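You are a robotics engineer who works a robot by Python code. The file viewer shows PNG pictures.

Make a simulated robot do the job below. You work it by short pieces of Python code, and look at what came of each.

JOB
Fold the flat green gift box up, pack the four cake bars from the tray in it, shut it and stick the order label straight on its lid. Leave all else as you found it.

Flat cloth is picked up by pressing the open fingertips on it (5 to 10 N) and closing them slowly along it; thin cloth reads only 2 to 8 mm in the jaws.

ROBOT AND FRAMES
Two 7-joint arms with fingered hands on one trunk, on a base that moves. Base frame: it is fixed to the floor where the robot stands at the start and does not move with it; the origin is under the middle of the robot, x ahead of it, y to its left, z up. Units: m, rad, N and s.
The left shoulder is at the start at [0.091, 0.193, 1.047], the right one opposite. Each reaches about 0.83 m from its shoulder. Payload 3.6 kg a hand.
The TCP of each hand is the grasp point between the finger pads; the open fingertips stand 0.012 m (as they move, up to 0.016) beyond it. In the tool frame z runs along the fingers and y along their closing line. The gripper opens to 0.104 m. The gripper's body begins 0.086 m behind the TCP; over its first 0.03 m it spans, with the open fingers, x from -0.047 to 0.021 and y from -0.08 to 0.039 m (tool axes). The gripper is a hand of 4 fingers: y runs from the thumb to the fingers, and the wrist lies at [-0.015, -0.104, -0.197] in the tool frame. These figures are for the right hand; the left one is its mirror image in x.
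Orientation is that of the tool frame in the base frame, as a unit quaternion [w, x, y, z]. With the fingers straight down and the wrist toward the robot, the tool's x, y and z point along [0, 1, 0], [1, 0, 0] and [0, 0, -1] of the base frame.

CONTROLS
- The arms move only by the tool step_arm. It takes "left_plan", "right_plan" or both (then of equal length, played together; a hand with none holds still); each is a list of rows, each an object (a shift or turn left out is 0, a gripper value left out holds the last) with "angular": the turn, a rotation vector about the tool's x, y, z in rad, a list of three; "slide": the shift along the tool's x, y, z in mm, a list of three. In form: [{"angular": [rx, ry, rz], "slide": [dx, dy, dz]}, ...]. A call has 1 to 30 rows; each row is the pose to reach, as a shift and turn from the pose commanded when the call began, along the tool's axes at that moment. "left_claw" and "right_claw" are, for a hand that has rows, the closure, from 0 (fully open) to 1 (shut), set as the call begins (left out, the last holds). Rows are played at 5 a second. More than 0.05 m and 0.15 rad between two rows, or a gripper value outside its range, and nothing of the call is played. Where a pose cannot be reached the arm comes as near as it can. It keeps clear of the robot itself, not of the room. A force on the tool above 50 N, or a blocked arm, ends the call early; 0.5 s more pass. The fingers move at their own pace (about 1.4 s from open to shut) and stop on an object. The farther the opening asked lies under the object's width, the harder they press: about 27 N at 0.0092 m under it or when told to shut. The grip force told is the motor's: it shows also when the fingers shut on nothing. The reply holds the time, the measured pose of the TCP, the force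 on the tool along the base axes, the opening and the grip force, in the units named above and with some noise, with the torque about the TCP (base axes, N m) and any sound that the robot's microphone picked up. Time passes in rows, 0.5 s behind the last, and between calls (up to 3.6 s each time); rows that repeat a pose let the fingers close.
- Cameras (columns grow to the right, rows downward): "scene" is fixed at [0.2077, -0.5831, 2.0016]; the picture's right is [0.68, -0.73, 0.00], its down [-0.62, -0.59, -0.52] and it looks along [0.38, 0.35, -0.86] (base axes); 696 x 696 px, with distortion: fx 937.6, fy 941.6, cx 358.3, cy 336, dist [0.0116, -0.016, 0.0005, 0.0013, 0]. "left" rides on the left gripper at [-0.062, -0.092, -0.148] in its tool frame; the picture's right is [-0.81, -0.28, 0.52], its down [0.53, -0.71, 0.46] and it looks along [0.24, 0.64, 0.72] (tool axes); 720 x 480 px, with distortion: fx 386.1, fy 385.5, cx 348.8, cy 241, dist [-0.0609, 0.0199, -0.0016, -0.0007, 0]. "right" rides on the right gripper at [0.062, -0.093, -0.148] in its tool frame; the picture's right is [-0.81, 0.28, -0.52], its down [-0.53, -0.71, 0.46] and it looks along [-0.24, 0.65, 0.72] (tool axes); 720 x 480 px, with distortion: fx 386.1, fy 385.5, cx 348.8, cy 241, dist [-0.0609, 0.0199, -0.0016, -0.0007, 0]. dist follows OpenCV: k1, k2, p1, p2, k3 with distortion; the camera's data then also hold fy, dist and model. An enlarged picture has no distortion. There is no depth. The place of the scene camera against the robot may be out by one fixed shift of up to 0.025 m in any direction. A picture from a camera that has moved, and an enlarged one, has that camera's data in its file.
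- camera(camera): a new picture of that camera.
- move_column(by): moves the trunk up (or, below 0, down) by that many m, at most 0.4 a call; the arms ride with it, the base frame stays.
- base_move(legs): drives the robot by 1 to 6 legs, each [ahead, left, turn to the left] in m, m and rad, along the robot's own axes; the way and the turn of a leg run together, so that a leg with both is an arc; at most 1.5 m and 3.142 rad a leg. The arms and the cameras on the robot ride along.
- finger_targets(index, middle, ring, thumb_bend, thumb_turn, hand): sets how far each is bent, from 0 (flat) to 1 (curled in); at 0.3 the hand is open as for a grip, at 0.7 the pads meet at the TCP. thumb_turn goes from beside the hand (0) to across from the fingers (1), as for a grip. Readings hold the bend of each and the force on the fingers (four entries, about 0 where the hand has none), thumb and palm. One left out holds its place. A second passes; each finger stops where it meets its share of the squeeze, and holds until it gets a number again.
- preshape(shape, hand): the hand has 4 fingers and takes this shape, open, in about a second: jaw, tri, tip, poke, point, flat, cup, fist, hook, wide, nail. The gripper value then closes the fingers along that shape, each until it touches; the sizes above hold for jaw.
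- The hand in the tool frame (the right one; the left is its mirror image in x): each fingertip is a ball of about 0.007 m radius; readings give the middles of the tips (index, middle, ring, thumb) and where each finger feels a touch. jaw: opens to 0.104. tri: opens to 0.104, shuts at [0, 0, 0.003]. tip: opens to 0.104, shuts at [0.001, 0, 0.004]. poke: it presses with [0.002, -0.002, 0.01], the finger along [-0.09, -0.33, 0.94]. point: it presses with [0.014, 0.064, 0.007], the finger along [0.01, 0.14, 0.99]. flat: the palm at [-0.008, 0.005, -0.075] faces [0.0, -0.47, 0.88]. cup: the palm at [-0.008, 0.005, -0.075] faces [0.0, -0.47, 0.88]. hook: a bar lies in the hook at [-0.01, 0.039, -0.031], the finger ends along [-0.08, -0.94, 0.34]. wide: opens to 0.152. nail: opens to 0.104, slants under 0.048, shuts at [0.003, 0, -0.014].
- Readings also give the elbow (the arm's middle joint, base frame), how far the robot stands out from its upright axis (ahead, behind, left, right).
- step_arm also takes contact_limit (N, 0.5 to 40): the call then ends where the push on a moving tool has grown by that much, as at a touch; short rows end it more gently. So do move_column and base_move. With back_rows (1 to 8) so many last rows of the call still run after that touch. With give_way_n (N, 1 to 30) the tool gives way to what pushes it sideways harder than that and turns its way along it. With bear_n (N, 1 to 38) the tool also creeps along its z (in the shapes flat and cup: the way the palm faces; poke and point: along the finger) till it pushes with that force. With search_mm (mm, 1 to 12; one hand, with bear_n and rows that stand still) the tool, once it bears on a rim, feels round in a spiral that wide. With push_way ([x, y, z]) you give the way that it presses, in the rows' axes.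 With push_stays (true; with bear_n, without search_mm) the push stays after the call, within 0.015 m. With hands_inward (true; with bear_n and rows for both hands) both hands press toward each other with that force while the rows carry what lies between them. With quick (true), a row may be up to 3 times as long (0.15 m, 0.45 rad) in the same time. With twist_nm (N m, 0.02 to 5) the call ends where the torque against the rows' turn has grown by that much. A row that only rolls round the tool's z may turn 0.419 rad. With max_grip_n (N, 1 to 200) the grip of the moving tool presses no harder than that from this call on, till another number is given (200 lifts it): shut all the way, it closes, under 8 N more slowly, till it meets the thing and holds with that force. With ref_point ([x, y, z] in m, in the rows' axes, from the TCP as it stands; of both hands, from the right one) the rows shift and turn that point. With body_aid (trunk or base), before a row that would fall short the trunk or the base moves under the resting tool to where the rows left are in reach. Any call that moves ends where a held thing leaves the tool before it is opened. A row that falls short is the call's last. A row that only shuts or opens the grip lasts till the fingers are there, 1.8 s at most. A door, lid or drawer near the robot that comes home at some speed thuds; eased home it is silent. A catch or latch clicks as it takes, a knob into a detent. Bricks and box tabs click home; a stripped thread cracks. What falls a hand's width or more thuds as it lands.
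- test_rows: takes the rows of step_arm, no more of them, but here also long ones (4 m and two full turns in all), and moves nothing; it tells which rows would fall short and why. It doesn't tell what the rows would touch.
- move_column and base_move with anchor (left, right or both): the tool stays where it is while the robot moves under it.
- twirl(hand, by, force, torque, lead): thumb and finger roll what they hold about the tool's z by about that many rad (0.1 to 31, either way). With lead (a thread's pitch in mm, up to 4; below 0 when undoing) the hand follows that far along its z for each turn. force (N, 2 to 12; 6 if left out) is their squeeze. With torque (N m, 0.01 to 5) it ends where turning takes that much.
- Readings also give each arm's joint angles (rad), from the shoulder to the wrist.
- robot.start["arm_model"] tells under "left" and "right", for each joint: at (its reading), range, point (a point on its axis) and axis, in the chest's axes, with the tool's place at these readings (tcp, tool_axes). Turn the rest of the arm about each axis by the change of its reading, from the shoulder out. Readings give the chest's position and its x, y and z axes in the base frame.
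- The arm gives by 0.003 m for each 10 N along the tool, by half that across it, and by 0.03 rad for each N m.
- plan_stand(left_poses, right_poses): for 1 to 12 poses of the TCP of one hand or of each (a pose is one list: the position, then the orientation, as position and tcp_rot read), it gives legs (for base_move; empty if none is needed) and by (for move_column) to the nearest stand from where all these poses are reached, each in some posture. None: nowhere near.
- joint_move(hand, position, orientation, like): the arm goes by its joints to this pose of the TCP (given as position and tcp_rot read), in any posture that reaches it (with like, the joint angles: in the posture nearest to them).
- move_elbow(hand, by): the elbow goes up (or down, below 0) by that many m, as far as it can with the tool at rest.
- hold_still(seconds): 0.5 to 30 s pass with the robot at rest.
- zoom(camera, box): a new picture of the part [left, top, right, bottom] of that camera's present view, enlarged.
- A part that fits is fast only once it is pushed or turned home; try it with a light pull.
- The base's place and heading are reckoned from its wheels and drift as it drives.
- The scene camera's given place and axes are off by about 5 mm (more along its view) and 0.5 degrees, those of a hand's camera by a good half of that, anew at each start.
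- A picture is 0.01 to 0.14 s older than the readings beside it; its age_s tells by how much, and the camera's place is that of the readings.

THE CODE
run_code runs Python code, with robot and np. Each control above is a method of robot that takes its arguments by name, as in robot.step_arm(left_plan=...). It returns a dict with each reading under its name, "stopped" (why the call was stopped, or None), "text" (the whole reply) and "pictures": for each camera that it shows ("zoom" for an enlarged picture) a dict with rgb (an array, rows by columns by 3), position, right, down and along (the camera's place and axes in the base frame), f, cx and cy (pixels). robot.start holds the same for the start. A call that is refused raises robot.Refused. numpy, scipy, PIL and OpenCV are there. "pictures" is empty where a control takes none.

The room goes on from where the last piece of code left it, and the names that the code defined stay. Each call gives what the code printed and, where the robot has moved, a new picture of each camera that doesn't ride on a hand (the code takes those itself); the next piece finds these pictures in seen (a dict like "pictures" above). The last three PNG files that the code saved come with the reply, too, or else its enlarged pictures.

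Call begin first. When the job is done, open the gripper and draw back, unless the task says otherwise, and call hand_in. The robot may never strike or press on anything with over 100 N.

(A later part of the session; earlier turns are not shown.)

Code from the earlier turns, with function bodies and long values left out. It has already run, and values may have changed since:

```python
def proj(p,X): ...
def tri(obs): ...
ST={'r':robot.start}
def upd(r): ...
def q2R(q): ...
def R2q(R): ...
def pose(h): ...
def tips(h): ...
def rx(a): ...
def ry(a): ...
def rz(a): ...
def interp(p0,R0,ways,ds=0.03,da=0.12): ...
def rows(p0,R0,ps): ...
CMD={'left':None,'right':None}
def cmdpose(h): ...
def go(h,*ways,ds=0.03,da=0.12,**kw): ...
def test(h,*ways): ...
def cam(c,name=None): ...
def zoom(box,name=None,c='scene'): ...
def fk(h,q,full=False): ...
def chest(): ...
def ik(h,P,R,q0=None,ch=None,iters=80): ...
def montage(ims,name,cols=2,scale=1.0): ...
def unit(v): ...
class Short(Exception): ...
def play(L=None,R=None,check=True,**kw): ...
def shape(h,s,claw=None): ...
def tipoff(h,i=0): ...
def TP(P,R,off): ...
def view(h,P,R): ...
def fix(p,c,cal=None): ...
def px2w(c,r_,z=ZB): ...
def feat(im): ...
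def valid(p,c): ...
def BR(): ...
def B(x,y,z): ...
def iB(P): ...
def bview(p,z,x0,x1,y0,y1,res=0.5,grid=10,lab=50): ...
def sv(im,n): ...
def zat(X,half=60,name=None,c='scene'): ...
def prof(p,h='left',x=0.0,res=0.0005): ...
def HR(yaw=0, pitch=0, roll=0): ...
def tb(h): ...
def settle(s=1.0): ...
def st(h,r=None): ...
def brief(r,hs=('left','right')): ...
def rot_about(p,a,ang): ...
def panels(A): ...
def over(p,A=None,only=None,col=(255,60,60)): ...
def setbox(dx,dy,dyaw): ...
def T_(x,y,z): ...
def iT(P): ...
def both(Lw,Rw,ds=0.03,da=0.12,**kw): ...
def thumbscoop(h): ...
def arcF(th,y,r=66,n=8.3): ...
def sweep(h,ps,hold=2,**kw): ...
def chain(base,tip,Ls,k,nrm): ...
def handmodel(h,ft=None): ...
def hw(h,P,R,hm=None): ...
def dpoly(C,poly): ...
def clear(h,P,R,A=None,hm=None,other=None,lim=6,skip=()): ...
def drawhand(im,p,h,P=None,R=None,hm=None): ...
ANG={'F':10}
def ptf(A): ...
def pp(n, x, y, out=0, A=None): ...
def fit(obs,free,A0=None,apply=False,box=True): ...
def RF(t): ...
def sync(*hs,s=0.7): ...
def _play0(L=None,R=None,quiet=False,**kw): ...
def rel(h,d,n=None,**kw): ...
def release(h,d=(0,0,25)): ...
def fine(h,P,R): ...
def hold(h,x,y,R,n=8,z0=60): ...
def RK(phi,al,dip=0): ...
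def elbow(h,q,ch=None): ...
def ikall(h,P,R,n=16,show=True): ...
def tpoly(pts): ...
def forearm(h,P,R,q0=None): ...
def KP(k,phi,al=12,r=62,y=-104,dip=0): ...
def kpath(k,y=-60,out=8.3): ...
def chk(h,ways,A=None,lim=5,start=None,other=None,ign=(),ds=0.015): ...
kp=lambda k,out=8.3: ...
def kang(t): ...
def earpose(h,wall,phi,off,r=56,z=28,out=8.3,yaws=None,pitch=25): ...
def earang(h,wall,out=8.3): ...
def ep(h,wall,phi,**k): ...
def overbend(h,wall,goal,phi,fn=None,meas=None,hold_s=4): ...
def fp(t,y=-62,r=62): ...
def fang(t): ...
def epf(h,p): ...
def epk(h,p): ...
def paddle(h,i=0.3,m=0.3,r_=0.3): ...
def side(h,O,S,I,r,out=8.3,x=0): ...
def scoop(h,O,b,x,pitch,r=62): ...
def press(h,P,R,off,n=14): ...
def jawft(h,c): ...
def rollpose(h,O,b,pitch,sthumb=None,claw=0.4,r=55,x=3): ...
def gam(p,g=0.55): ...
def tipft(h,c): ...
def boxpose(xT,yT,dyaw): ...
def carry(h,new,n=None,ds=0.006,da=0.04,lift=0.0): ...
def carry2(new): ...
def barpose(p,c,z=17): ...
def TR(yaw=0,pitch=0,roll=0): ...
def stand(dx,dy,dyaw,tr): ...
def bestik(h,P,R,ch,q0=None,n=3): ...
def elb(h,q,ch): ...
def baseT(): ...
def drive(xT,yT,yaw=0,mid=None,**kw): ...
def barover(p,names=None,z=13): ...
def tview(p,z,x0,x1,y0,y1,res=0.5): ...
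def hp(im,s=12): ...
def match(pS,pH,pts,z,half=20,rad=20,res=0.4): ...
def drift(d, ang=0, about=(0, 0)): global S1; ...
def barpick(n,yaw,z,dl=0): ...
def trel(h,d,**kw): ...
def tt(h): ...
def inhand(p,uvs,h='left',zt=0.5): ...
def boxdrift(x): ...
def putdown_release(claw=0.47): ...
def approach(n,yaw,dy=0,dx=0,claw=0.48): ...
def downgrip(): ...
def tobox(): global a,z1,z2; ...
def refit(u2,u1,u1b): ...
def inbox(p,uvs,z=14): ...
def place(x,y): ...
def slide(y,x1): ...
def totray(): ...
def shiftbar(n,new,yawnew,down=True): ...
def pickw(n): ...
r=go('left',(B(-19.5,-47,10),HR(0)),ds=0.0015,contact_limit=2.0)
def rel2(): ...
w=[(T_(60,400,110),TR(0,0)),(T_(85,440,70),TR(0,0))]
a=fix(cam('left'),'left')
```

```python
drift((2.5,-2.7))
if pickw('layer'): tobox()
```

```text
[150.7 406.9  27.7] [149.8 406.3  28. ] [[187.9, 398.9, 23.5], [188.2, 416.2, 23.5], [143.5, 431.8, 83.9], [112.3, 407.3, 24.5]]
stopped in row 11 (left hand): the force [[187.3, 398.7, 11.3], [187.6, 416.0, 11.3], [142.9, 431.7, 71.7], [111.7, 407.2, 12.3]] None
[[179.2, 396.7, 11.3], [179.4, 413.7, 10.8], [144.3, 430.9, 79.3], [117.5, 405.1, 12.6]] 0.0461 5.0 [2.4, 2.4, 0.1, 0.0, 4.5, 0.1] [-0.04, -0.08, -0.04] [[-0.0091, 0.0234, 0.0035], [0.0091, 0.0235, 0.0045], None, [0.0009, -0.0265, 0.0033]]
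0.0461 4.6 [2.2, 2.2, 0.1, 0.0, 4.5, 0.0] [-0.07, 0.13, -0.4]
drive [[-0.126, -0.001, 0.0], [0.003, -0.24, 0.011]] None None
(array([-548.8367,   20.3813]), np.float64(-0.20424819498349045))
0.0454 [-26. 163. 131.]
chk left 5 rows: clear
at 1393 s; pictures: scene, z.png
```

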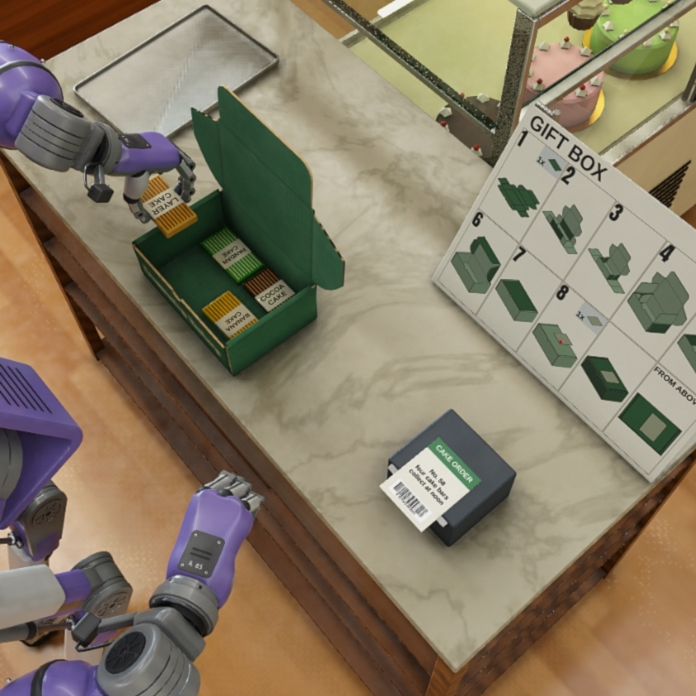

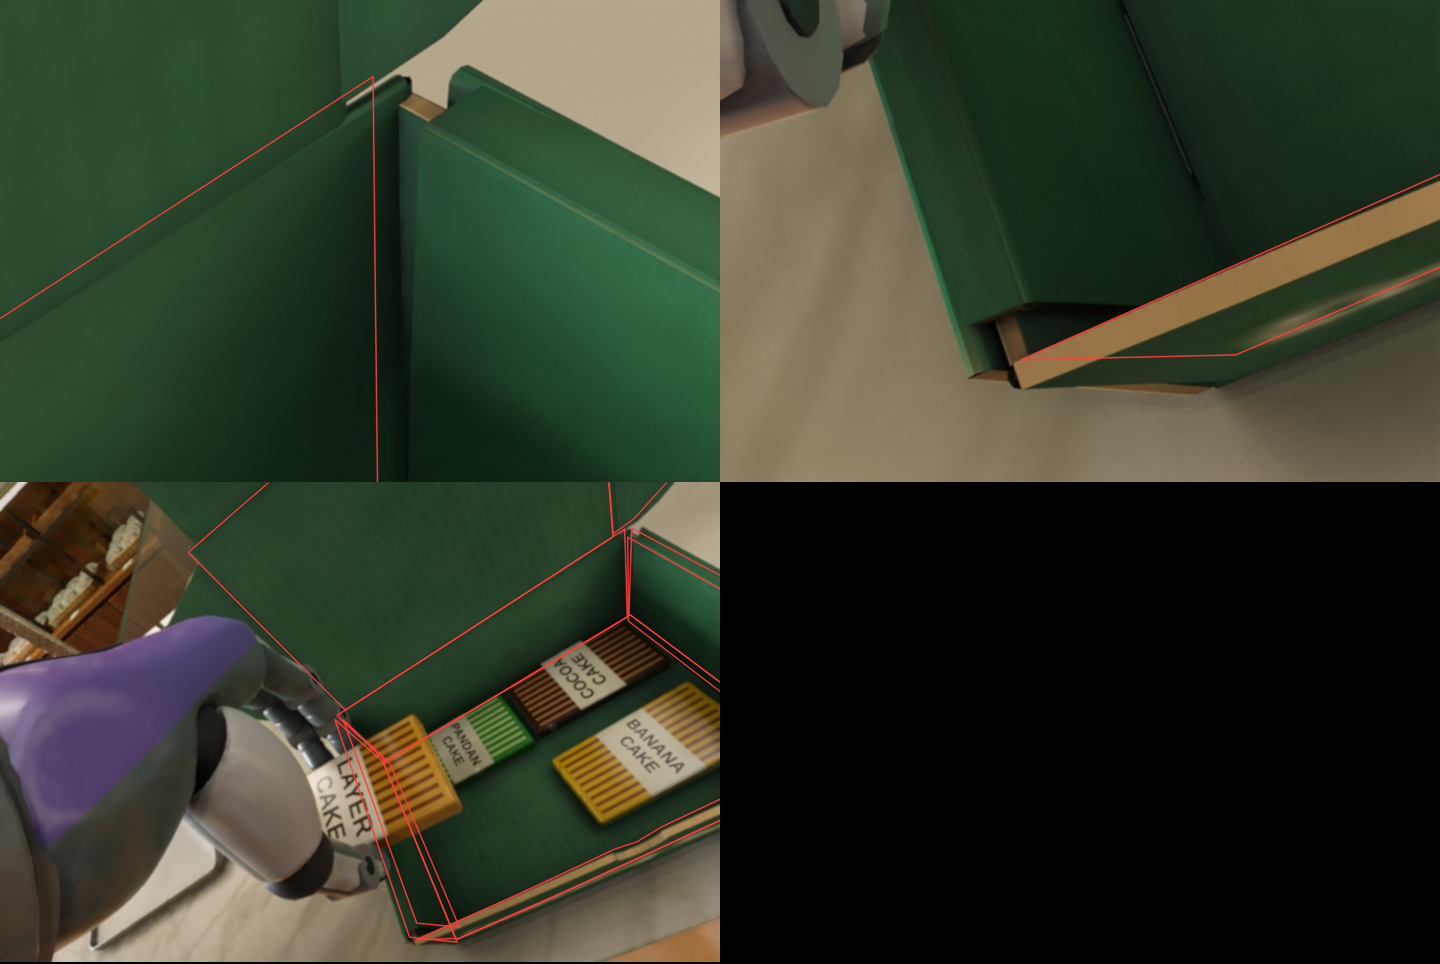

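```python
refit((299,375),(407,82),(344,117))
print(inhand(a,[(415,233),(463,326)]),inbox(a,[(553,280),(601,342)],14.5))
go('left',(B(-15,51,125),HR(0)),ds=0.02,quiet=True);sync('left')
r=go('left',(B(-15,51,60),HR(0)),(B(-18,51,34),HR(0)),ds=0.008,contact_limit=3,quiet=True);print(r['stopped']);sync('left');fine('left',B(-20,51,32),HR(0));sync('left');st('left')
a=fix(cam('left'),'left');SB=zat(B(-20,40,40),60,'s_box.png');sv(over(a,only=['base','F','K','Ol','Or','Il','Ir','Lid','Dr']),'l_box.png')
```

```text
box [-2.5 -0.4 -0.7] {} res mm [ 0.1 -0.1 -0.1 -0.1  0.1  0.3]
[[-47.6  18.2   0.5]
 [-47.2 -32.2   0.5]] [[ -1.7   0.5  14.5]
 [-49.   -0.7  14.5]]
None
left tcp [-20.9  50.9  31.6] tips [[7.7, 42.8, 27.3], [8.0, 60.0, 26.8], [-25.2, 76.8, 96.1], [-52.9, 51.4, 29.7]] touch [[2.2, 42.2, 27.5], [3.1, 60.0, 27.4], None, [-47.2, 50.6, 29.0]] F [-0.1 -0.1 -0.2] ff [2.3, 2.1, 0.0, 0.1, 4.5, 0.0]
at 1402 s; pictures: scene, s_box.png, l_box.png
```

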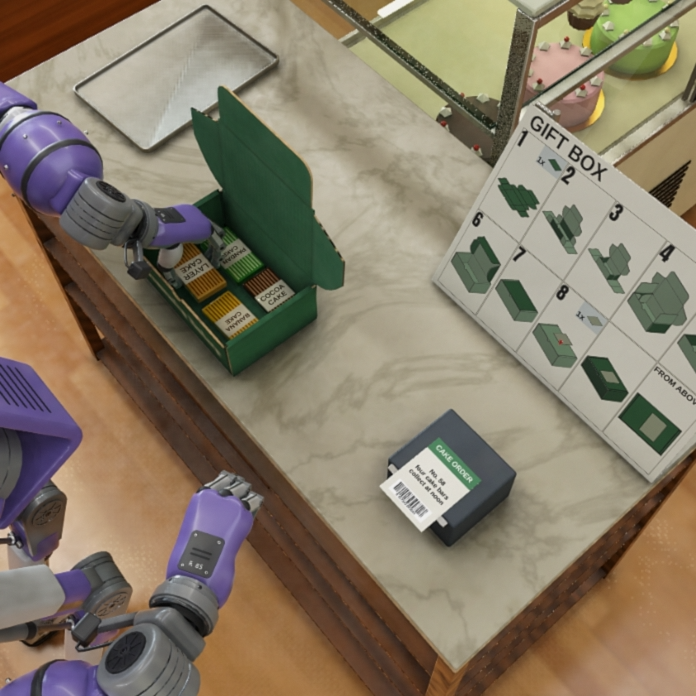

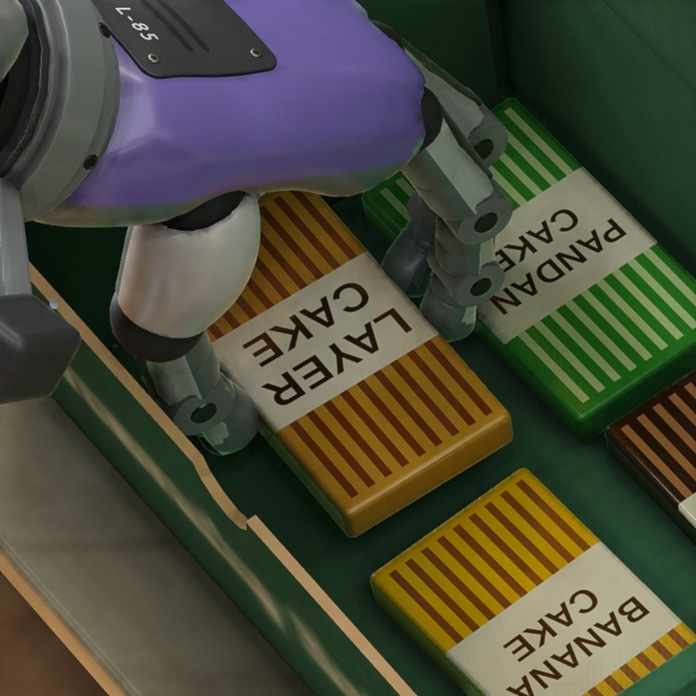

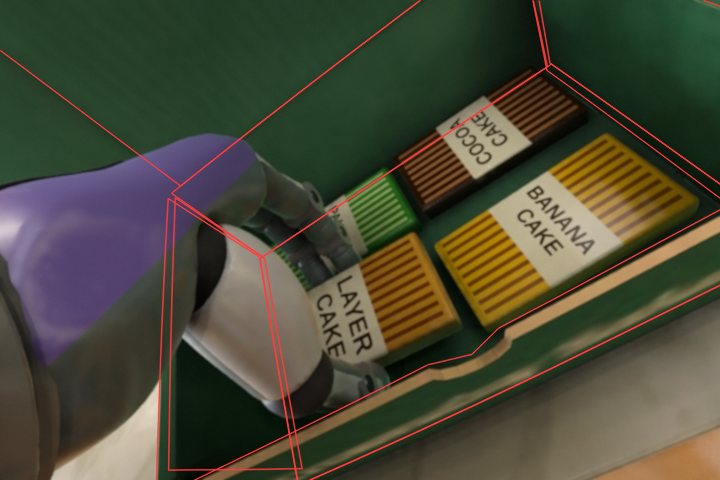

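```python
r=go('left',(B(-20.5,51,10),HR(0)),ds=0.0015,contact_limit=2.0);print(r['left_opening'])
if iB(pose('left')[0])[2]<17.8:
    sync('left');rel('left',(0,-2.5,0),quiet=True);sync('left');st('left');rel2()
a=fix(cam('left'),'left');SB=zat(B(0,0,40),100,'s_box.png');sv(bview(a,14.5,-90,90,-130,130,0.3),'top.png')
```

```text
left tcp [-19.7  49.6  18.6] tips [[9.1, 40.6, 15.0], [10.6, 57.9, 15.6], [-24.0, 75.5, 83.1], [-51.9, 51.0, 15.0]] touch [[3.7, 41.4, 14.5], [4.3, 59.0, 14.2], None, [-45.9, 50.9, 15.8]] F [ 0.1 -0.5  0.4] ff [2.6, 2.0, 0.0, 0.1, 4.7, 0.0]
   t 1404.8 stopped: stopped in row 12 (left hand): the force on the tool changed by as much as was asked; the commanded pose now l 
0.0447
at 1405 s; pictures: scene, s_box.png, top.png
```

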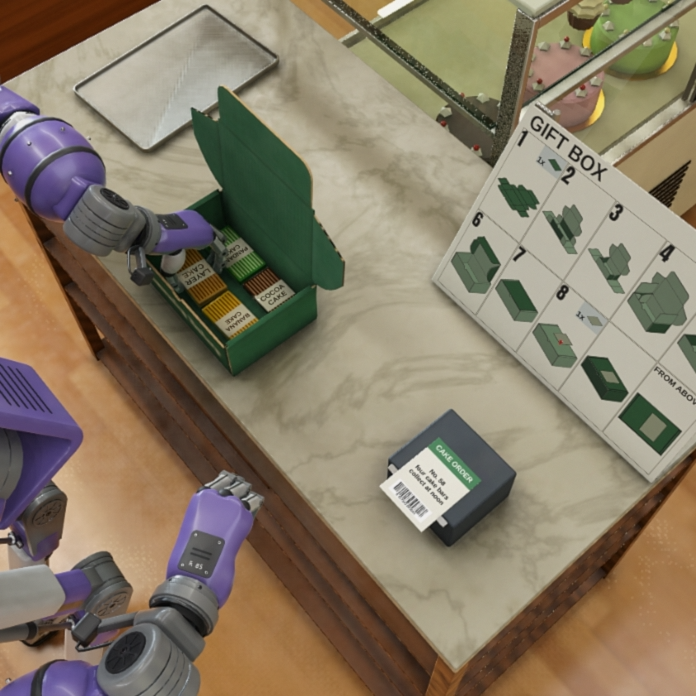

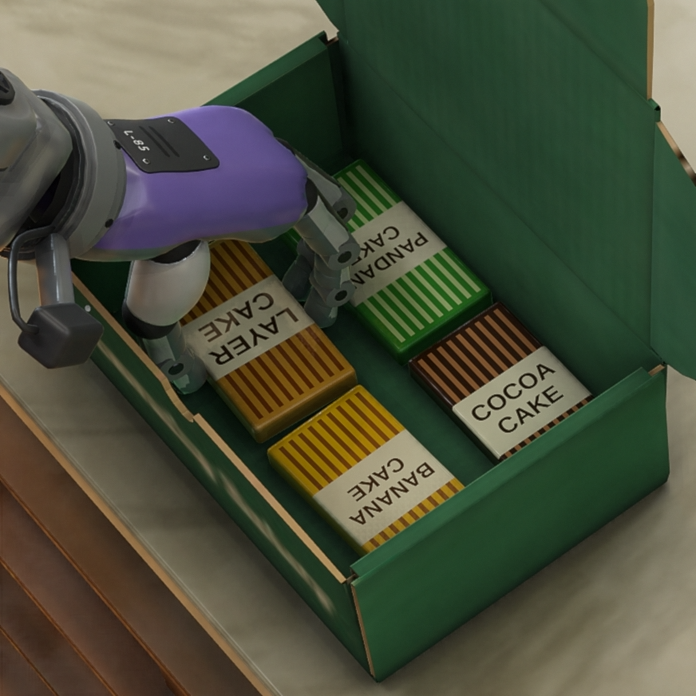

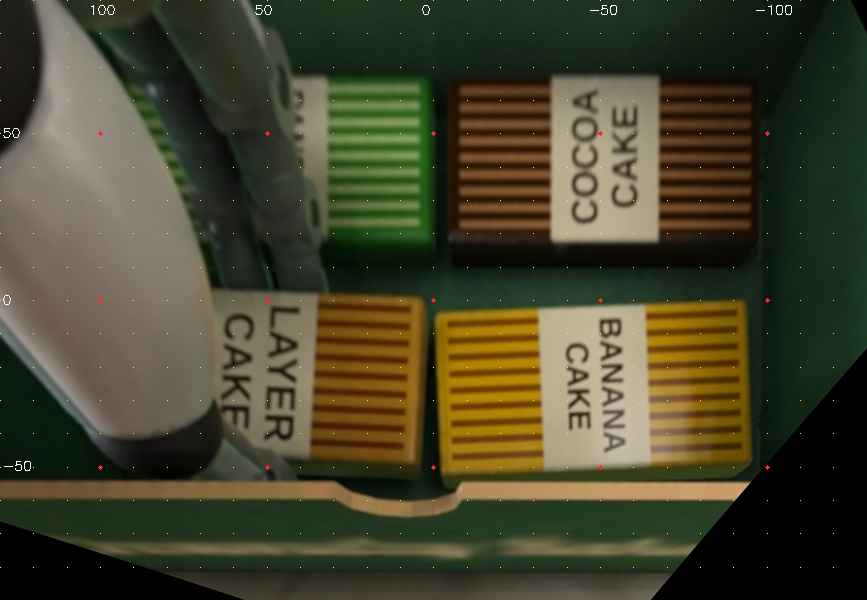

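```python
sync('left');rel('left',(-2.5,-0.5,0),quiet=True);sync('left');st('left')
r=rel('left',(0,0,-6),ds=0.001,contact_limit=2.0);sync('left');st('left')
if iB(pose('left')[0])[2]<17.8:
    rel('left',(0,-1.5,0),quiet=True);sync('left');st('left');rel2()
a=fix(cam('left'),'left');SB=zat(B(0,0,40),100,'s_box.png');sv(bview(a,14.5,-90,90,-130,130,0.3),'top.png')
```

```text
left tcp [-22.4  49.9  17.6] tips [[6.1, 40.8, 13.4], [6.9, 59.1, 13.0], [-26.7, 75.8, 82.1], [-54.1, 50.9, 15.0]] touch [[0.8, 40.3, 13.5], [2.6, 59.5, 13.7], None, [-49.6, 50.0, 14.4]] F [ 0.1  0.3 -0.6] ff [2.6, 2.0, 0.1, 0.0, 4.6, 0.1]
left tcp [-22.2  49.5  14.9] tips [[6.2, 40.4, 10.7], [7.1, 58.7, 10.3], [-26.5, 75.4, 79.4], [-53.9, 50.5, 12.3]] touch [[0.7, 40.5, 10.5], [4.3, 57.8, 11.7], None, [-49.5, 49.4, 11.8]] F [0.2 0.1 0.7] ff [2.4, 3.5, 0.0, 0.1, 5.1, 0.0]
   t 1408.5 stopped: stopped in row 6 (left hand): the force on the tool changed by as much as was asked; the commanded pose now li 
left tcp [-22.2  49.6  14.9] tips [[6.2, 40.5, 10.7], [7.1, 58.8, 10.3], [-26.5, 75.5, 79.4], [-54.0, 50.6, 12.3]] touch [[1.0, 40.5, 10.8], [5.0, 58.2, 11.8], None, [-49.4, 50.1, 11.7]] F [0.5 0.2 1.1] ff [2.5, 3.4, 0.0, 0.0, 5.0, 0.0]
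left tcp [-23.3  50.   15.1] tips [[5.2, 40.9, 10.9], [6.0, 59.2, 10.5], [-27.6, 75.9, 79.6], [-55.0, 50.9, 12.5]] touch [[-0.5, 40.4, 11.1], [0.8, 58.9, 11.3], None, [-51.0, 50.8, 11.9]] F [0.5 0.8 0.3] ff [2.5, 3.2, 0.1, 0.0, 5.7, 0.0]
left tcp [-23.6  49.9  15.3] tips [[6.6, 40.6, 11.4], [7.5, 59.5, 12.0], [-27.9, 75.8, 79.8], [-58.4, 49.7, 12.0]] touch [None, [21.9, 59.6, 13.5], None, [-77.9, 47.8, 67.4]] F [0.  0.3 0.4] ff [0.0, 4.2, 0.0, 0.1, 3.4, 0.0]
at 1418 s; pictures: scene, s_box.png, top.png
```

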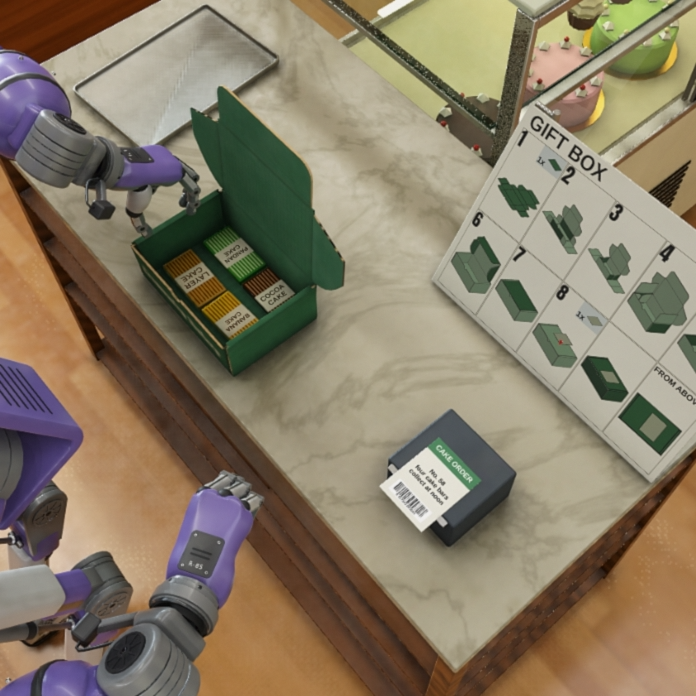

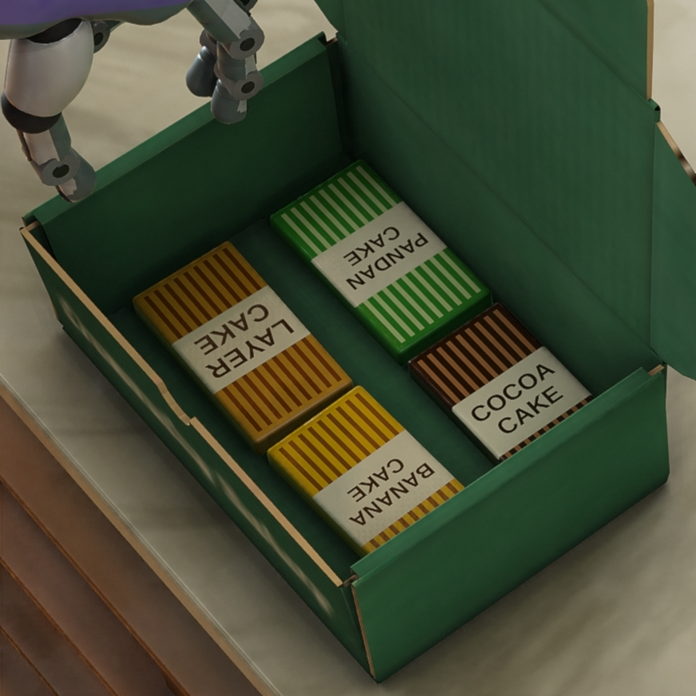

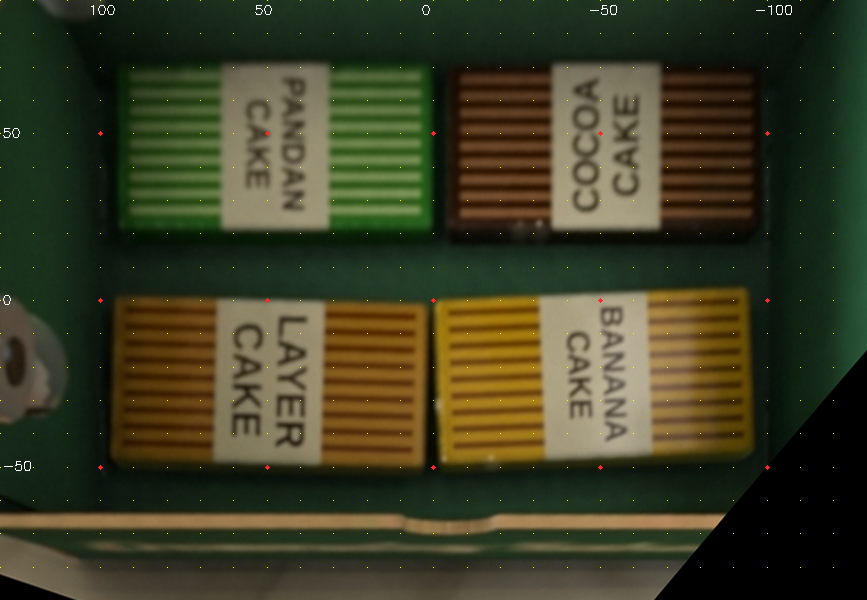

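```python
go('left',(B(-60,250,150),HR(-40,15)),quiet=True)
r=drive(-500,-5)
r=upd(robot.move_column(by=0.09,anchor='both'));print(r['stopped'],r['chest position']);CMD['left']=CMD['right']=None;sync()
w=[(B(-110,-230,150),HR(40,20))]
chk('right',w);go('right',*w,quiet=True);sync()
a=fix(cam('left'),'left');b=fix(cam('right'),'right')
montage([over(a),over(b)],'hands.png')
SB=zat(B(0,0,130),150,None);sv(over(SB),'s_box.png')
```

```text
drive [[0.046, -0.02, 0.0]] None None
(array([-496.2318,   -3.435 ]), np.float64(0.3810022462158491))
None [0.2031, 0.1262, 1.2669]
chk right 10 rows: clear
at 1427 s; pictures: scene, hands.png, s_box.png
```

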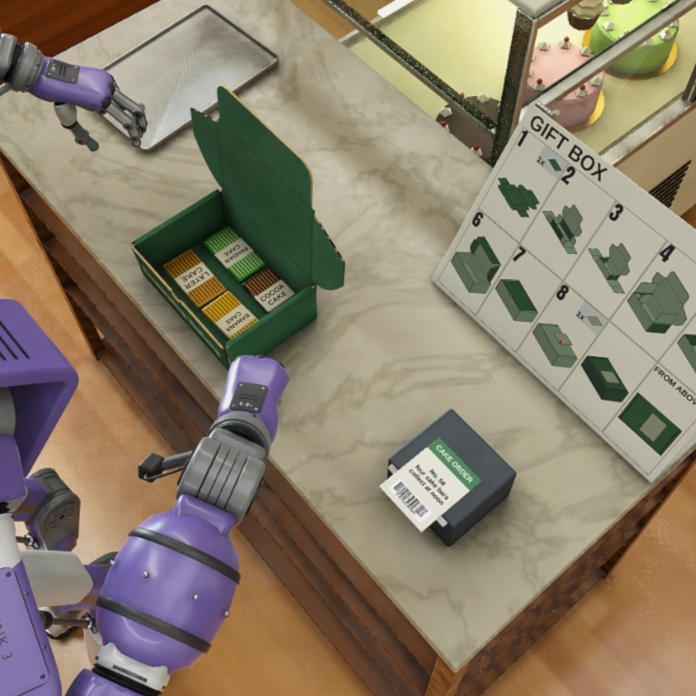

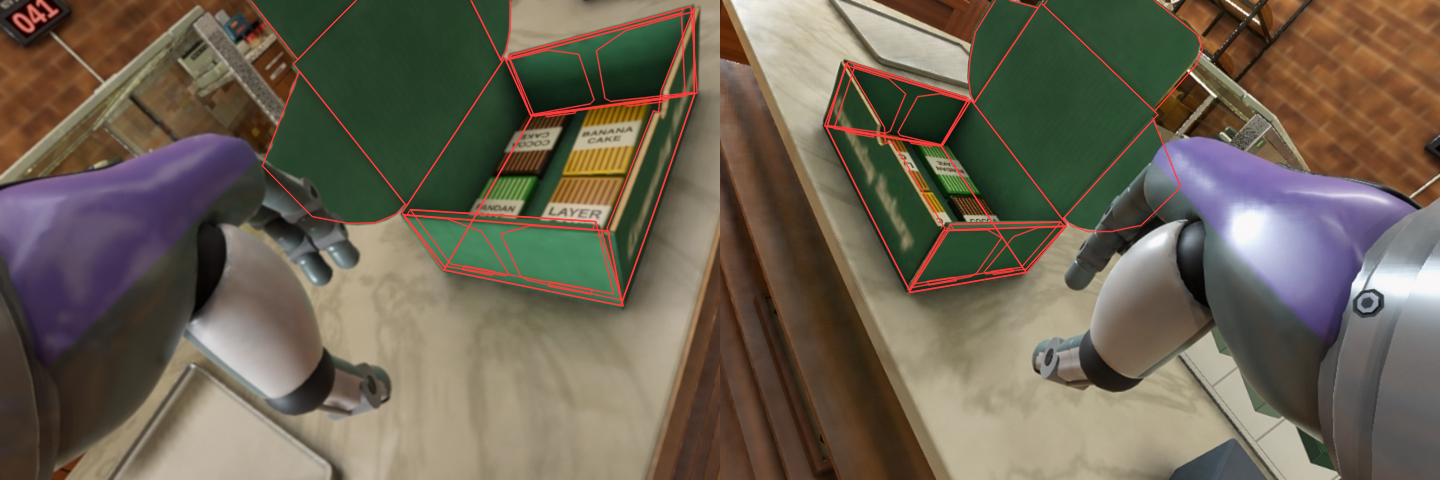

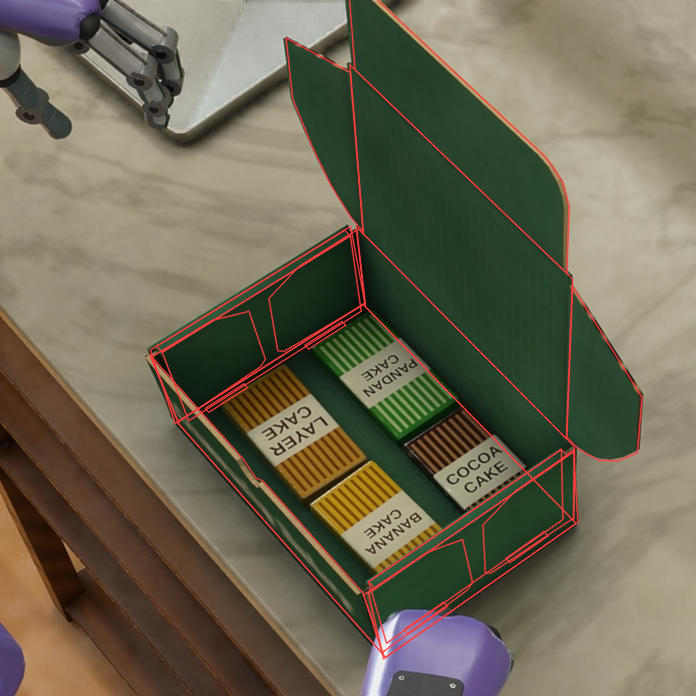

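```python
zs=[zat(B(-75,110,45),75,None,c='left'),zat(B(75,110,45),75,None,c='left'),zat(B(-75,-110,45),75,None,c='right'),zat(B(75,-110,45),75,None,c='right')]
montage([over(z,only=['F','K','Lid']) for z in zs],'z.png')
print([np.round(proj(SB,t)[0]) for t in tips('left')])
```

```text
[array([153., 113.]), array([157.,  90.]), array([55., 15.]), array([ 54., 121.])]
at 1427 s; pictures: z.png
```

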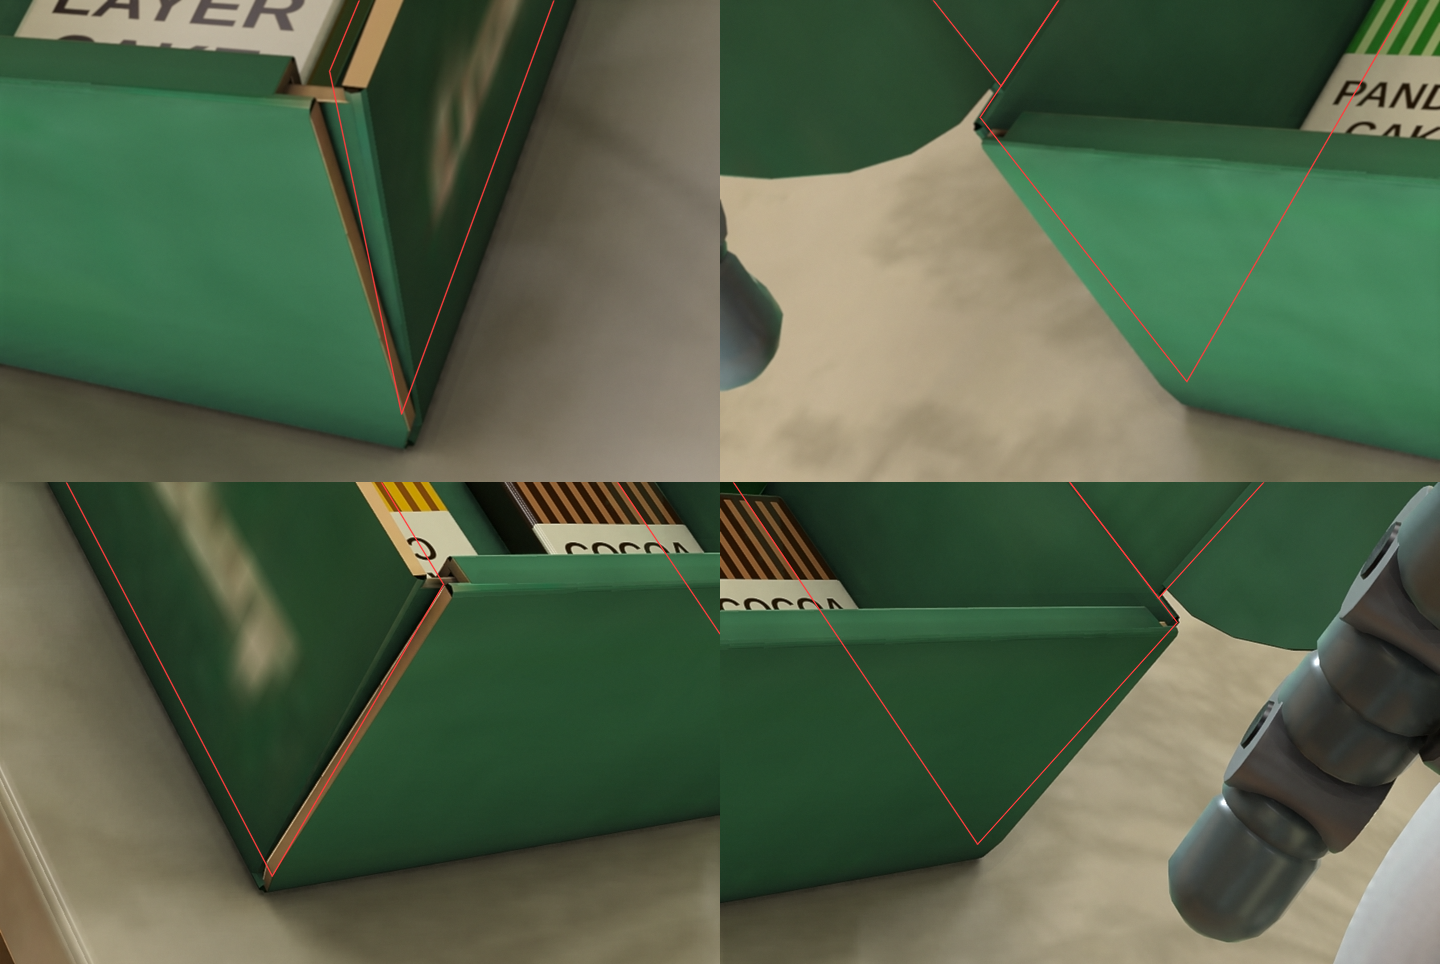

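```python
x=fit([(zs[0],(355,87),'F',-151.5,108.25),(zs[0],(410,445),'base',-74.5,113),(zs[1],(260,123),'K',152,109.5),(zs[2],(420,94),'F',-151.5,-108.25),(zs[2],(264,408),'base',-74.5,-113),(zs[3],(457,138),'K',152,-109.5)],['F','K'])
boxdrift(x[:3]);ANG['F']=float(x[3]);ANG['Lid']+=ANG['K']-x[4];ANG['K']=float(x[4])
paddle('left');paddle('right')
def RS(h,yaw=0,dip=0):
    # hand on its side, thumb up... fingers point inward, back of the hand toward the far side; yaw>0 turns the tips toward the far side
    s=1 if h=='left' else -1
    z=np.array([0,-s,0.]);y=np.array([1.,0,0]);M=np.c_[np.cross(y,z),y,z]
    return BR()@rz(s*yaw)@rx(s*dip)@M
for h,o in(('left','right'),('right','left')):
    s=1 if h=='left' else -1
    for yaw,pitch in((0,0),(0,8),(-s*-20,5)):
        P,R=TP(B(11,-s*10,10),HR(yaw,pitch),tipoff(o,1));print(o,'hold',yaw,pitch,np.round(iB(P+np.array(ST['r'][o+'_fingertips'])@R.T)).tolist(),clear(o,P,R,lim=12),forearm(o,P,R))
    print(h,np.round(BR().T@RS(h,0,20),2).tolist())
```

```text
box [-1.9  1.1 -0.1] {'F': 86.5, 'K': 85.6} res mm [ 0.1 -1.7  0.2 -0.6 -0.6 -0.3 -0.2 -0.5 -0.  -1.1 -0.8 -0.1]
left [[-0.008, 0.0888, -0.0173], [0.011, 0.0768, 0.0034], [0.0286, 0.0807, -0.007], [-0.0402, 0.0559, -0.0472]]
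right [[0.0071, 0.0707, -0.003], [-0.0118, 0.0686, 0.0046], [-0.0277, 0.0602, 0.0003], [0.04, 0.0569, -0.0468]]
right hold 0 0 [[13.0, 9.0, 18.0], [11.0, -10.0, 10.0], [3.0, -26.0, 14.0], [-1.0, 42.0, 61.0]] [('f02', 'base', 8.1), ('f12', 'base', 0.5), ('f22', 'base', 4.8), ('t0', 'F', 6.9), ('f02', 'table', 10.6), ('f12', 'table', 3.0), ('f22', 'table', 7.3)] ('ik 0.000 m 0.46', {}, 'elbow', array([-355., -203.,  109.]))
right hold 0 8 [[12.0, 9.0, 18.0], [11.0, -10.0, 10.0], [2.0, -26.0, 13.0], [-8.0, 42.0, 59.0]] [('f02', 'base', 8.3), ('f12', 'base', 0.5), ('f22', 'base', 3.6), ('palm', 'F', 8.8), ('t0', 'F', -8.1), ('t1', 'F', 8.5), ('f02', 'table', 10.8), ('f12', 'table', 3.0), ('f22', 'table', 6.1)] ('ik 0.000 m 0.46', {}, 'elbow', array([-382., -214.,  108.]))
right hold 20 5 [[6.0, 8.0, 18.0], [11.0, -10.0, 10.0], [8.0, -28.0, 14.0], [-22.0, 33.0, 60.0]] [('f02', 'base', 8.3), ('f12', 'base', 0.5), ('f22', 'base', 4.1), ('t0', 'F', -4.1), ('t1', 'F', 7.0), ('f02', 'table', 10.8), ('f12', 'table', 3.0), ('f22', 'table', 6.6)] ('ik 0.000 m 0.37', {}, 'elbow', array([-350., -290.,  124.]))
left [[-0.0, 1.0, 0.0], [0.34, 0.0, -0.94], [-0.94, 0.0, -0.34]]
left hold 0 0 [[18.0, -8.0, 15.0], [11.0, 10.0, 10.0], [12.0, 27.0, 14.0], [8.0, -41.0, 62.0]] [('f02', 'base', 5.2), ('f12', 'base', 0.5), ('f22', 'base', 5.0), ('t0', 'F', 10.5), ('f02', 'table', 7.7), ('f12', 'table', 3.0), ('f22', 'table', 7.5)] ('ik 0.000 m 0.40', {}, 'elbow', array([-219.,  295.,  186.]))
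left hold 0 8 [[17.0, -8.0, 16.0], [11.0, 10.0, 10.0], [11.0, 27.0, 15.0], [0.0, -41.0, 61.0]] [('f02', 'base', 6.1), ('f12', 'base', 0.5), ('f22', 'base', 5.1), ('palm', 'F', 11.9), ('t0', 'F', -4.5), ('f02', 'table', 8.6), ('f12', 'table', 3.0), ('f22', 'table', 7.6)] ('ik 0.000 m 0.47', {}, 'elbow', array([-315.,  263.,  128.]))
left hold -20 5 [[11.0, -9.0, 15.0], [11.0, 10.0, 10.0], [17.0, 26.0, 15.0], [-14.0, -35.0, 61.0]] [('f02', 'base', 5.8), ('f12', 'base', 0.5), ('f22', 'base', 5.1), ('t0', 'F', -0.1), ('f02', 'table', 8.3), ('f12', 'table', 3.0), ('f22', 'table', 7.6)] ('ik 0.000 m 0.40', {}, 'elbow', array([-257.,  347.,  190.]))
right [[-0.0, 1.0, -0.0], [0.34, 0.0, 0.94], [0.94, 0.0, -0.34]]
at 1437 s; pictures: scene
```

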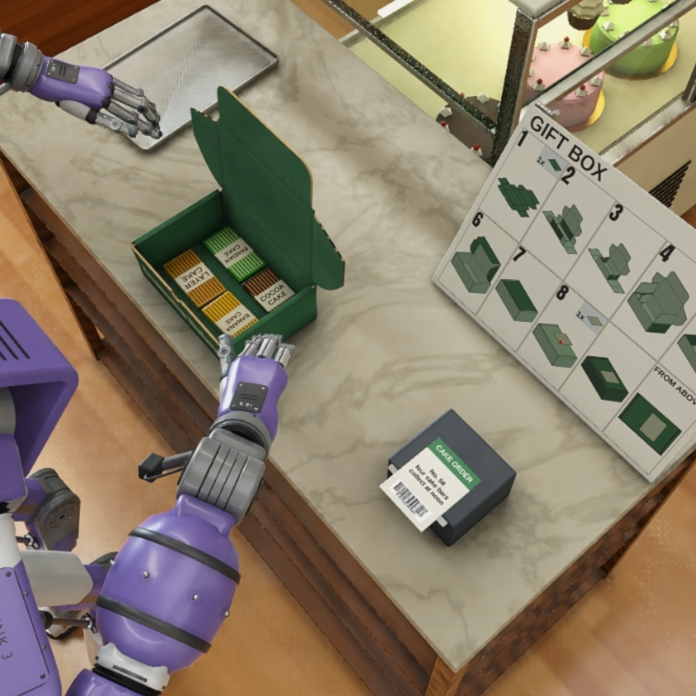

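```python
for h in('left','right'):
    upd(robot.finger_targets(hand=h,index=0.3,middle=0.3,ring=0.3));settle(1.0);upd(robot.finger_targets(hand=h,index=0.3,middle=0.3,ring=0.3));r=settle(1.0);print(r[h+'_fingertips'],r[h+'_bend'],r[h+'_finger forces'])
def dpose(h,D,l=48,d=None,yaw=None,dip=12,out=8.3,lid=None):
    s=1 if h=='left' else -1;n='D'+h[0]
    d=np.interp(D,[0,60,115],[50,42,42]) if d is None else d
    yaw=np.interp(D,[0,60,115],[-10,15,35]) if yaw is None else yaw
    A=dict(ANG);A[n]=D
    if lid is not None: A['Lid']=lid
    return TP(B(*pp(n,152+l,s*(102+d),out,A)),RS(h,yaw,dip),tipoff(h,1))
for h in('left','right'):
    for D in(-15,0,30,60,90,112):
        P,R=dpose(h,D);A=dict(ANG);A['D'+h[0]]=max(D,0)
        print(h,D,np.round(iB(P+np.array(ST['r'][h+'_fingertips'])@R.T)).tolist(),clear(h,P,R,A,lim=8),forearm(h,P,R))
```

```text
[[-0.0063, 0.0595, 0.0033], [0.0109, 0.0593, 0.0045], [0.0277, 0.0601, 0.0], [-0.0402, 0.0559, -0.0472]] [0.3, 0.3, 0.3, 0.34, 0.23] [0.1, 0.0, 0.1, 0.0, 0.0, 0.0]
[[0.0059, 0.0594, 0.0028], [-0.0113, 0.0593, 0.0037], [-0.0277, 0.0602, 0.0003], [0.04, 0.0569, -0.0468]] [0.3, 0.3, 0.3, 0.33, 0.15] [0.0, 0.0, 0.0, 0.0, 0.1, 0.0]
left -15 [[104.0, 146.0, 143.0], [104.0, 148.0, 126.0], [106.0, 156.0, 110.0], [108.0, 188.0, 186.0]] [('f01', 'Dl', 5.7), ('f02', 'Dl', 7.6)] ('ik 0.000 m 0.79', {}, 'elbow', array([-309.,  330.,  156.]))
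left 0 [[91.0, 150.0, 144.0], [92.0, 152.0, 127.0], [94.0, 160.0, 111.0], [95.0, 192.0, 187.0]] [('f01', 'Dl', -6.1), ('f02', 'Dl', -5.0), ('f11', 'Dl', 7.2), ('f12', 'Dl', 0.0), ('f22', 'Dl', 5.5)] ('ik 0.000 m 0.79', {}, 'elbow', array([-322.,  334.,  154.]))
left 30 [[68.0, 144.0, 146.0], [67.0, 146.0, 129.0], [68.0, 154.0, 113.0], [62.0, 186.0, 189.0]] [('f01', 'Dl', -0.7), ('f02', 'Dl', -2.0), ('f12', 'Dl', 0.1), ('f22', 'Dl', 5.8)] ('ik 0.000 m 0.70', {}, 'elbow', array([-393.,  333.,  143.]))
left 60 [[52.0, 128.0, 147.0], [51.0, 130.0, 130.0], [50.0, 138.0, 114.0], [37.0, 168.0, 191.0]] [('f01', 'Dl', 4.3), ('f02', 'Dl', -2.2), ('f12', 'Dl', 0.0), ('f22', 'Dl', 6.8)] ('ik 0.000 m 0.45', {}, 'elbow', array([-337.,  469.,  295.]))
left 90 [[43.0, 108.0, 148.0], [41.0, 110.0, 131.0], [39.0, 118.0, 115.0], [21.0, 145.0, 191.0]] [('f02', 'Dl', -2.0), ('f12', 'Dl', 0.0), ('f22', 'Dl', 7.5)] ('ik 0.000 m 0.32', {}, 'elbow', array([-462.,  319.,  143.]))
left 112 [[43.0, 92.0, 148.0], [41.0, 94.0, 131.0], [38.0, 101.0, 115.0], [16.0, 125.0, 191.0]] [('f02', 'Dl', -1.8), ('f12', 'Dl', 0.0), ('f22', 'Dl', 7.5)] ('ik 0.000 m 0.28', {}, 'elbow', array([-475.,  263.,  126.]))
right -15 [[104.0, -145.0, 143.0], [104.0, -148.0, 126.0], [106.0, -155.0, 110.0], [108.0, -187.0, 186.0]] [('f01', 'Dr', 5.5), ('f02', 'Dr', 7.5)] ('ik 0.000 m 0.80', {}, 'elbow', array([-310., -335.,  152.]))
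right 0 [[91.0, -149.0, 144.0], [92.0, -152.0, 127.0], [94.0, -158.0, 111.0], [96.0, -191.0, 187.0]] [('f01', 'Dr', -6.4), ('f02', 'Dr', -5.2), ('f11', 'Dr', 7.5), ('f12', 'Dr', 0.0), ('f22', 'Dr', 4.9)] ('ik 0.000 m 0.80', {}, 'elbow', array([-322., -339.,  150.]))
right 30 [[68.0, -143.0, 146.0], [67.0, -146.0, 129.0], [68.0, -153.0, 113.0], [63.0, -185.0, 189.0]] [('f01', 'Dr', -1.0), ('f02', 'Dr', -2.2), ('f12', 'Dr', 0.0), ('f22', 'Dr', 5.2)] ('ik 0.000 m 0.66', {}, 'elbow', array([-393., -333.,  138.]))
right 60 [[52.0, -128.0, 147.0], [51.0, -130.0, 130.0], [50.0, -137.0, 115.0], [39.0, -167.0, 191.0]] [('f01', 'Dr', 3.9), ('f02', 'Dr', -2.4), ('f12', 'Dr', 0.0), ('f22', 'Dr', 6.0)] ('ik 0.000 m 0.43', {}, 'elbow', array([-432., -371.,  163.]))
right 90 [[43.0, -108.0, 148.0], [41.0, -110.0, 131.0], [39.0, -117.0, 115.0], [22.0, -144.0, 191.0]] [('f02', 'Dr', -2.3), ('f12', 'Dr', 0.0), ('f22', 'Dr', 6.5)] ('ik 0.000 m 0.30', {}, 'elbow', array([-469., -294.,  133.]))
right 112 [[43.0, -92.0, 148.0], [41.0, -94.0, 131.0], [38.0, -100.0, 115.0], [18.0, -125.0, 191.0]] [('f02', 'Dr', -2.1), ('f12', 'Dr', 0.0), ('f22', 'Dr', 6.4)] ('ik 0.000 m 0.28', {}, 'elbow', array([-480., -245.,  124.]))
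at 1445 s; pictures: scene
```

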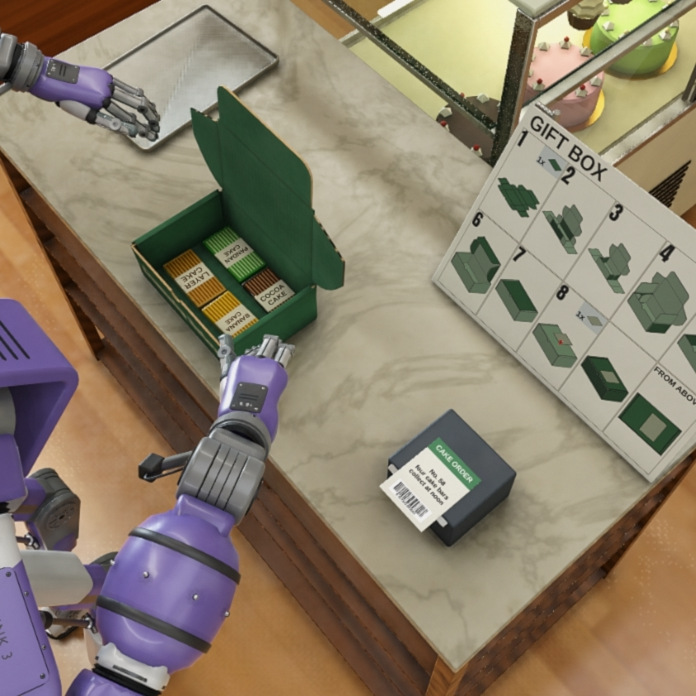

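```python
def dpose(h,D,l=44,d=None,yaw=None,dip=5,out=8.3,lid=None):
    s=1 if h=='left' else -1;n='D'+h[0]
    d=np.interp(D,[0,60,115],[48,40,40]) if d is None else d
    yaw=np.interp(D,[0,60,115],[-28,0,15]) if yaw is None else yaw
    A=dict(ANG);A[n]=D
    if lid is not None: A['Lid']=lid
    return TP(B(*pp(n,152+l,s*(102+d),out,A)),RS(h,yaw,dip),tipoff(h,1))
for D in(-15,0,30,60,90,112):
    P,R=dpose('left',D);A=dict(ANG);A['Dl']=max(D,0);print(D,clear('left',P,R,A,lim=8),forearm('left',P,R))
Rh=HR(0,-3);off=tipoff('right',1)
w=[TP(B(-20,-60,135),Rh,off),TP(B(11,-5,120),Rh,off),TP(B(11,-5,32),Rh,off)]
chk('right',w,lim=10)
go('right',*w[:2],quiet=True);sync('right');go('right',w[2],ds=0.01,contact_limit=3,quiet=True);sync('right');fine('right',*TP(B(11,-5,27),Rh,off));sync('right');st('right')
a=fix(cam('left'),'left');b=fix(cam('right'),'right')
montage([over(a,only=['F','K']),over(b,only=['F','K'])],'hands.png');sv(bview(b,14.5,-60,80,-100,100,0.3),'top.png')
```

```text
-15 [] ('ik 0.000 m 0.39', {}, 'elbow', array([-218.,  326.,  204.]))
0 [('f01', 'Dl', 0.5), ('f02', 'Dl', -1.2), ('f12', 'Dl', 0.0), ('f22', 'Dl', 6.4)] ('ik 0.000 m 0.40', {}, 'elbow', array([-233.,  334.,  197.]))
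30 [('f01', 'Dl', 5.3), ('f02', 'Dl', -1.2), ('f12', 'Dl', 0.0), ('f22', 'Dl', 6.1)] ('ik 0.000 m 0.68', {}, 'elbow', array([-326.,  323.,  147.]))
60 [('f02', 'Dl', -0.8), ('f12', 'Dl', 0.0), ('f22', 'Dl', 6.2)] ('ik 0.000 m 0.75', {}, 'elbow', array([-399.,  299.,  127.]))
90 [('f02', 'Dl', -0.2), ('f12', 'Dl', 0.0), ('f22', 'Dl', 6.1)] ('ik 0.000 m 0.58', {}, 'elbow', array([-437.,  302.,  131.]))
112 [('f02', 'Dl', 0.2), ('f12', 'Dl', 0.0), ('f22', 'Dl', 5.4)] ('ik 0.000 m 0.49', {}, 'elbow', array([-352.,  444.,  246.]))
chk right 24 rows: ik-err -8@10
Traceback (most recent call last):
  File "code163", line 14, in <module>
    go('right',*w[:2],quiet=True);sync('right');go('right',w[2],ds=0.01,contact_limit=3,quiet=True);sync('right');fine('right',*TP(B(11,-5,27),Rh,off));sync('right');st('right')
    ~~^^^^^^^^^^^^^^^^^^^^^^^^^^^
  File "code6", line 62, in go
    return play(**{h[0].upper():ps},**kw)
  File "code13", line 10, in play
    if 'every row is in reach' not in t: raise Short(t)
                                         ^^^^^^^^^^^^^^
Short: right hand would fall short: row 1, 2, 3, 4, 5, 6, 7, 8, 9, 10 (row 1: joint 4 at its end (1 is at the shoulder); short by 0.01 m and 0.035 rad; another posture of the arm reaches the last pose; with body_aid the robot looks for a place from which the rows are in reach)
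right fingertips at the last pose, as now bent (base frame): [[0.624, 0.087, 0.96], [0.621, 0.07, 0.959], [0.62, 0.053, 0.963], [0.629, 0.12, 1.01]]
at 1445 s; pictures: scene
```

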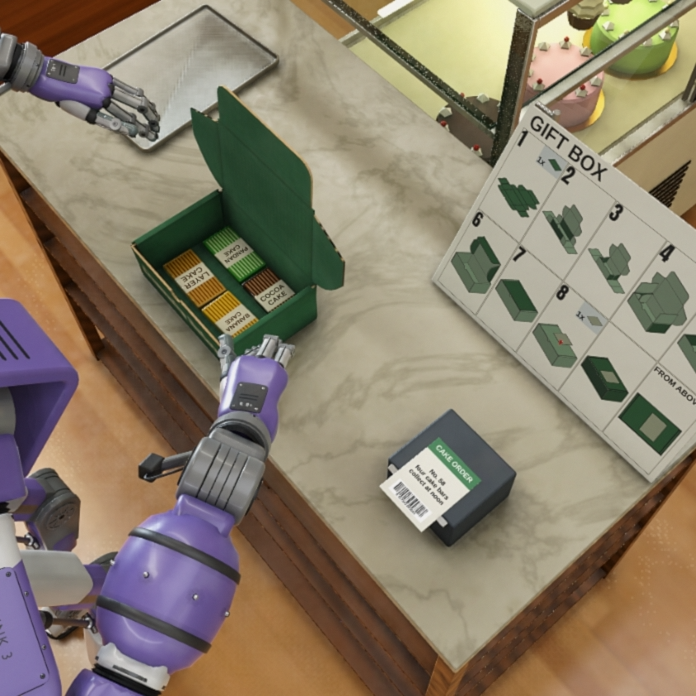

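```python
w=[TP(B(-10,-130,125),HR(45,15),off),TP(B(15,-20,110),HR(20,3),off),TP(B(11,-5,90),Rh,off),TP(B(11,-5,32),Rh,off)]
chk('right',w,lim=10)
go('right',*w[:3],ds=0.02,quiet=True);sync('right');go('right',w[3],ds=0.01,contact_limit=3,quiet=True);sync('right');fine('right',*TP(B(11,-5,27),Rh,off));sync('right');st('right')
a=fix(cam('left'),'left');b=fix(cam('right'),'right')
montage([over(a,only=['F','K']),over(b,only=['F','K'])],'hands.png');sv(bview(a,14.5,-60,80,-100,100,0.3),'top.png')
```

```text
chk right 24 rows: clear
right tcp [-46.5   5.5  33.2] tips [[12.7, 11.2, 27.5], [12.5, -6.0, 26.7], [13.5, -22.4, 30.2], [12.7, 45.6, 77.0]] touch None F [-0.   0.1  0.3] ff [0.1, 0.1, 0.0, 0.0, 0.1, 0.0]
at 1455 s; pictures: scene, hands.png, top.png
```

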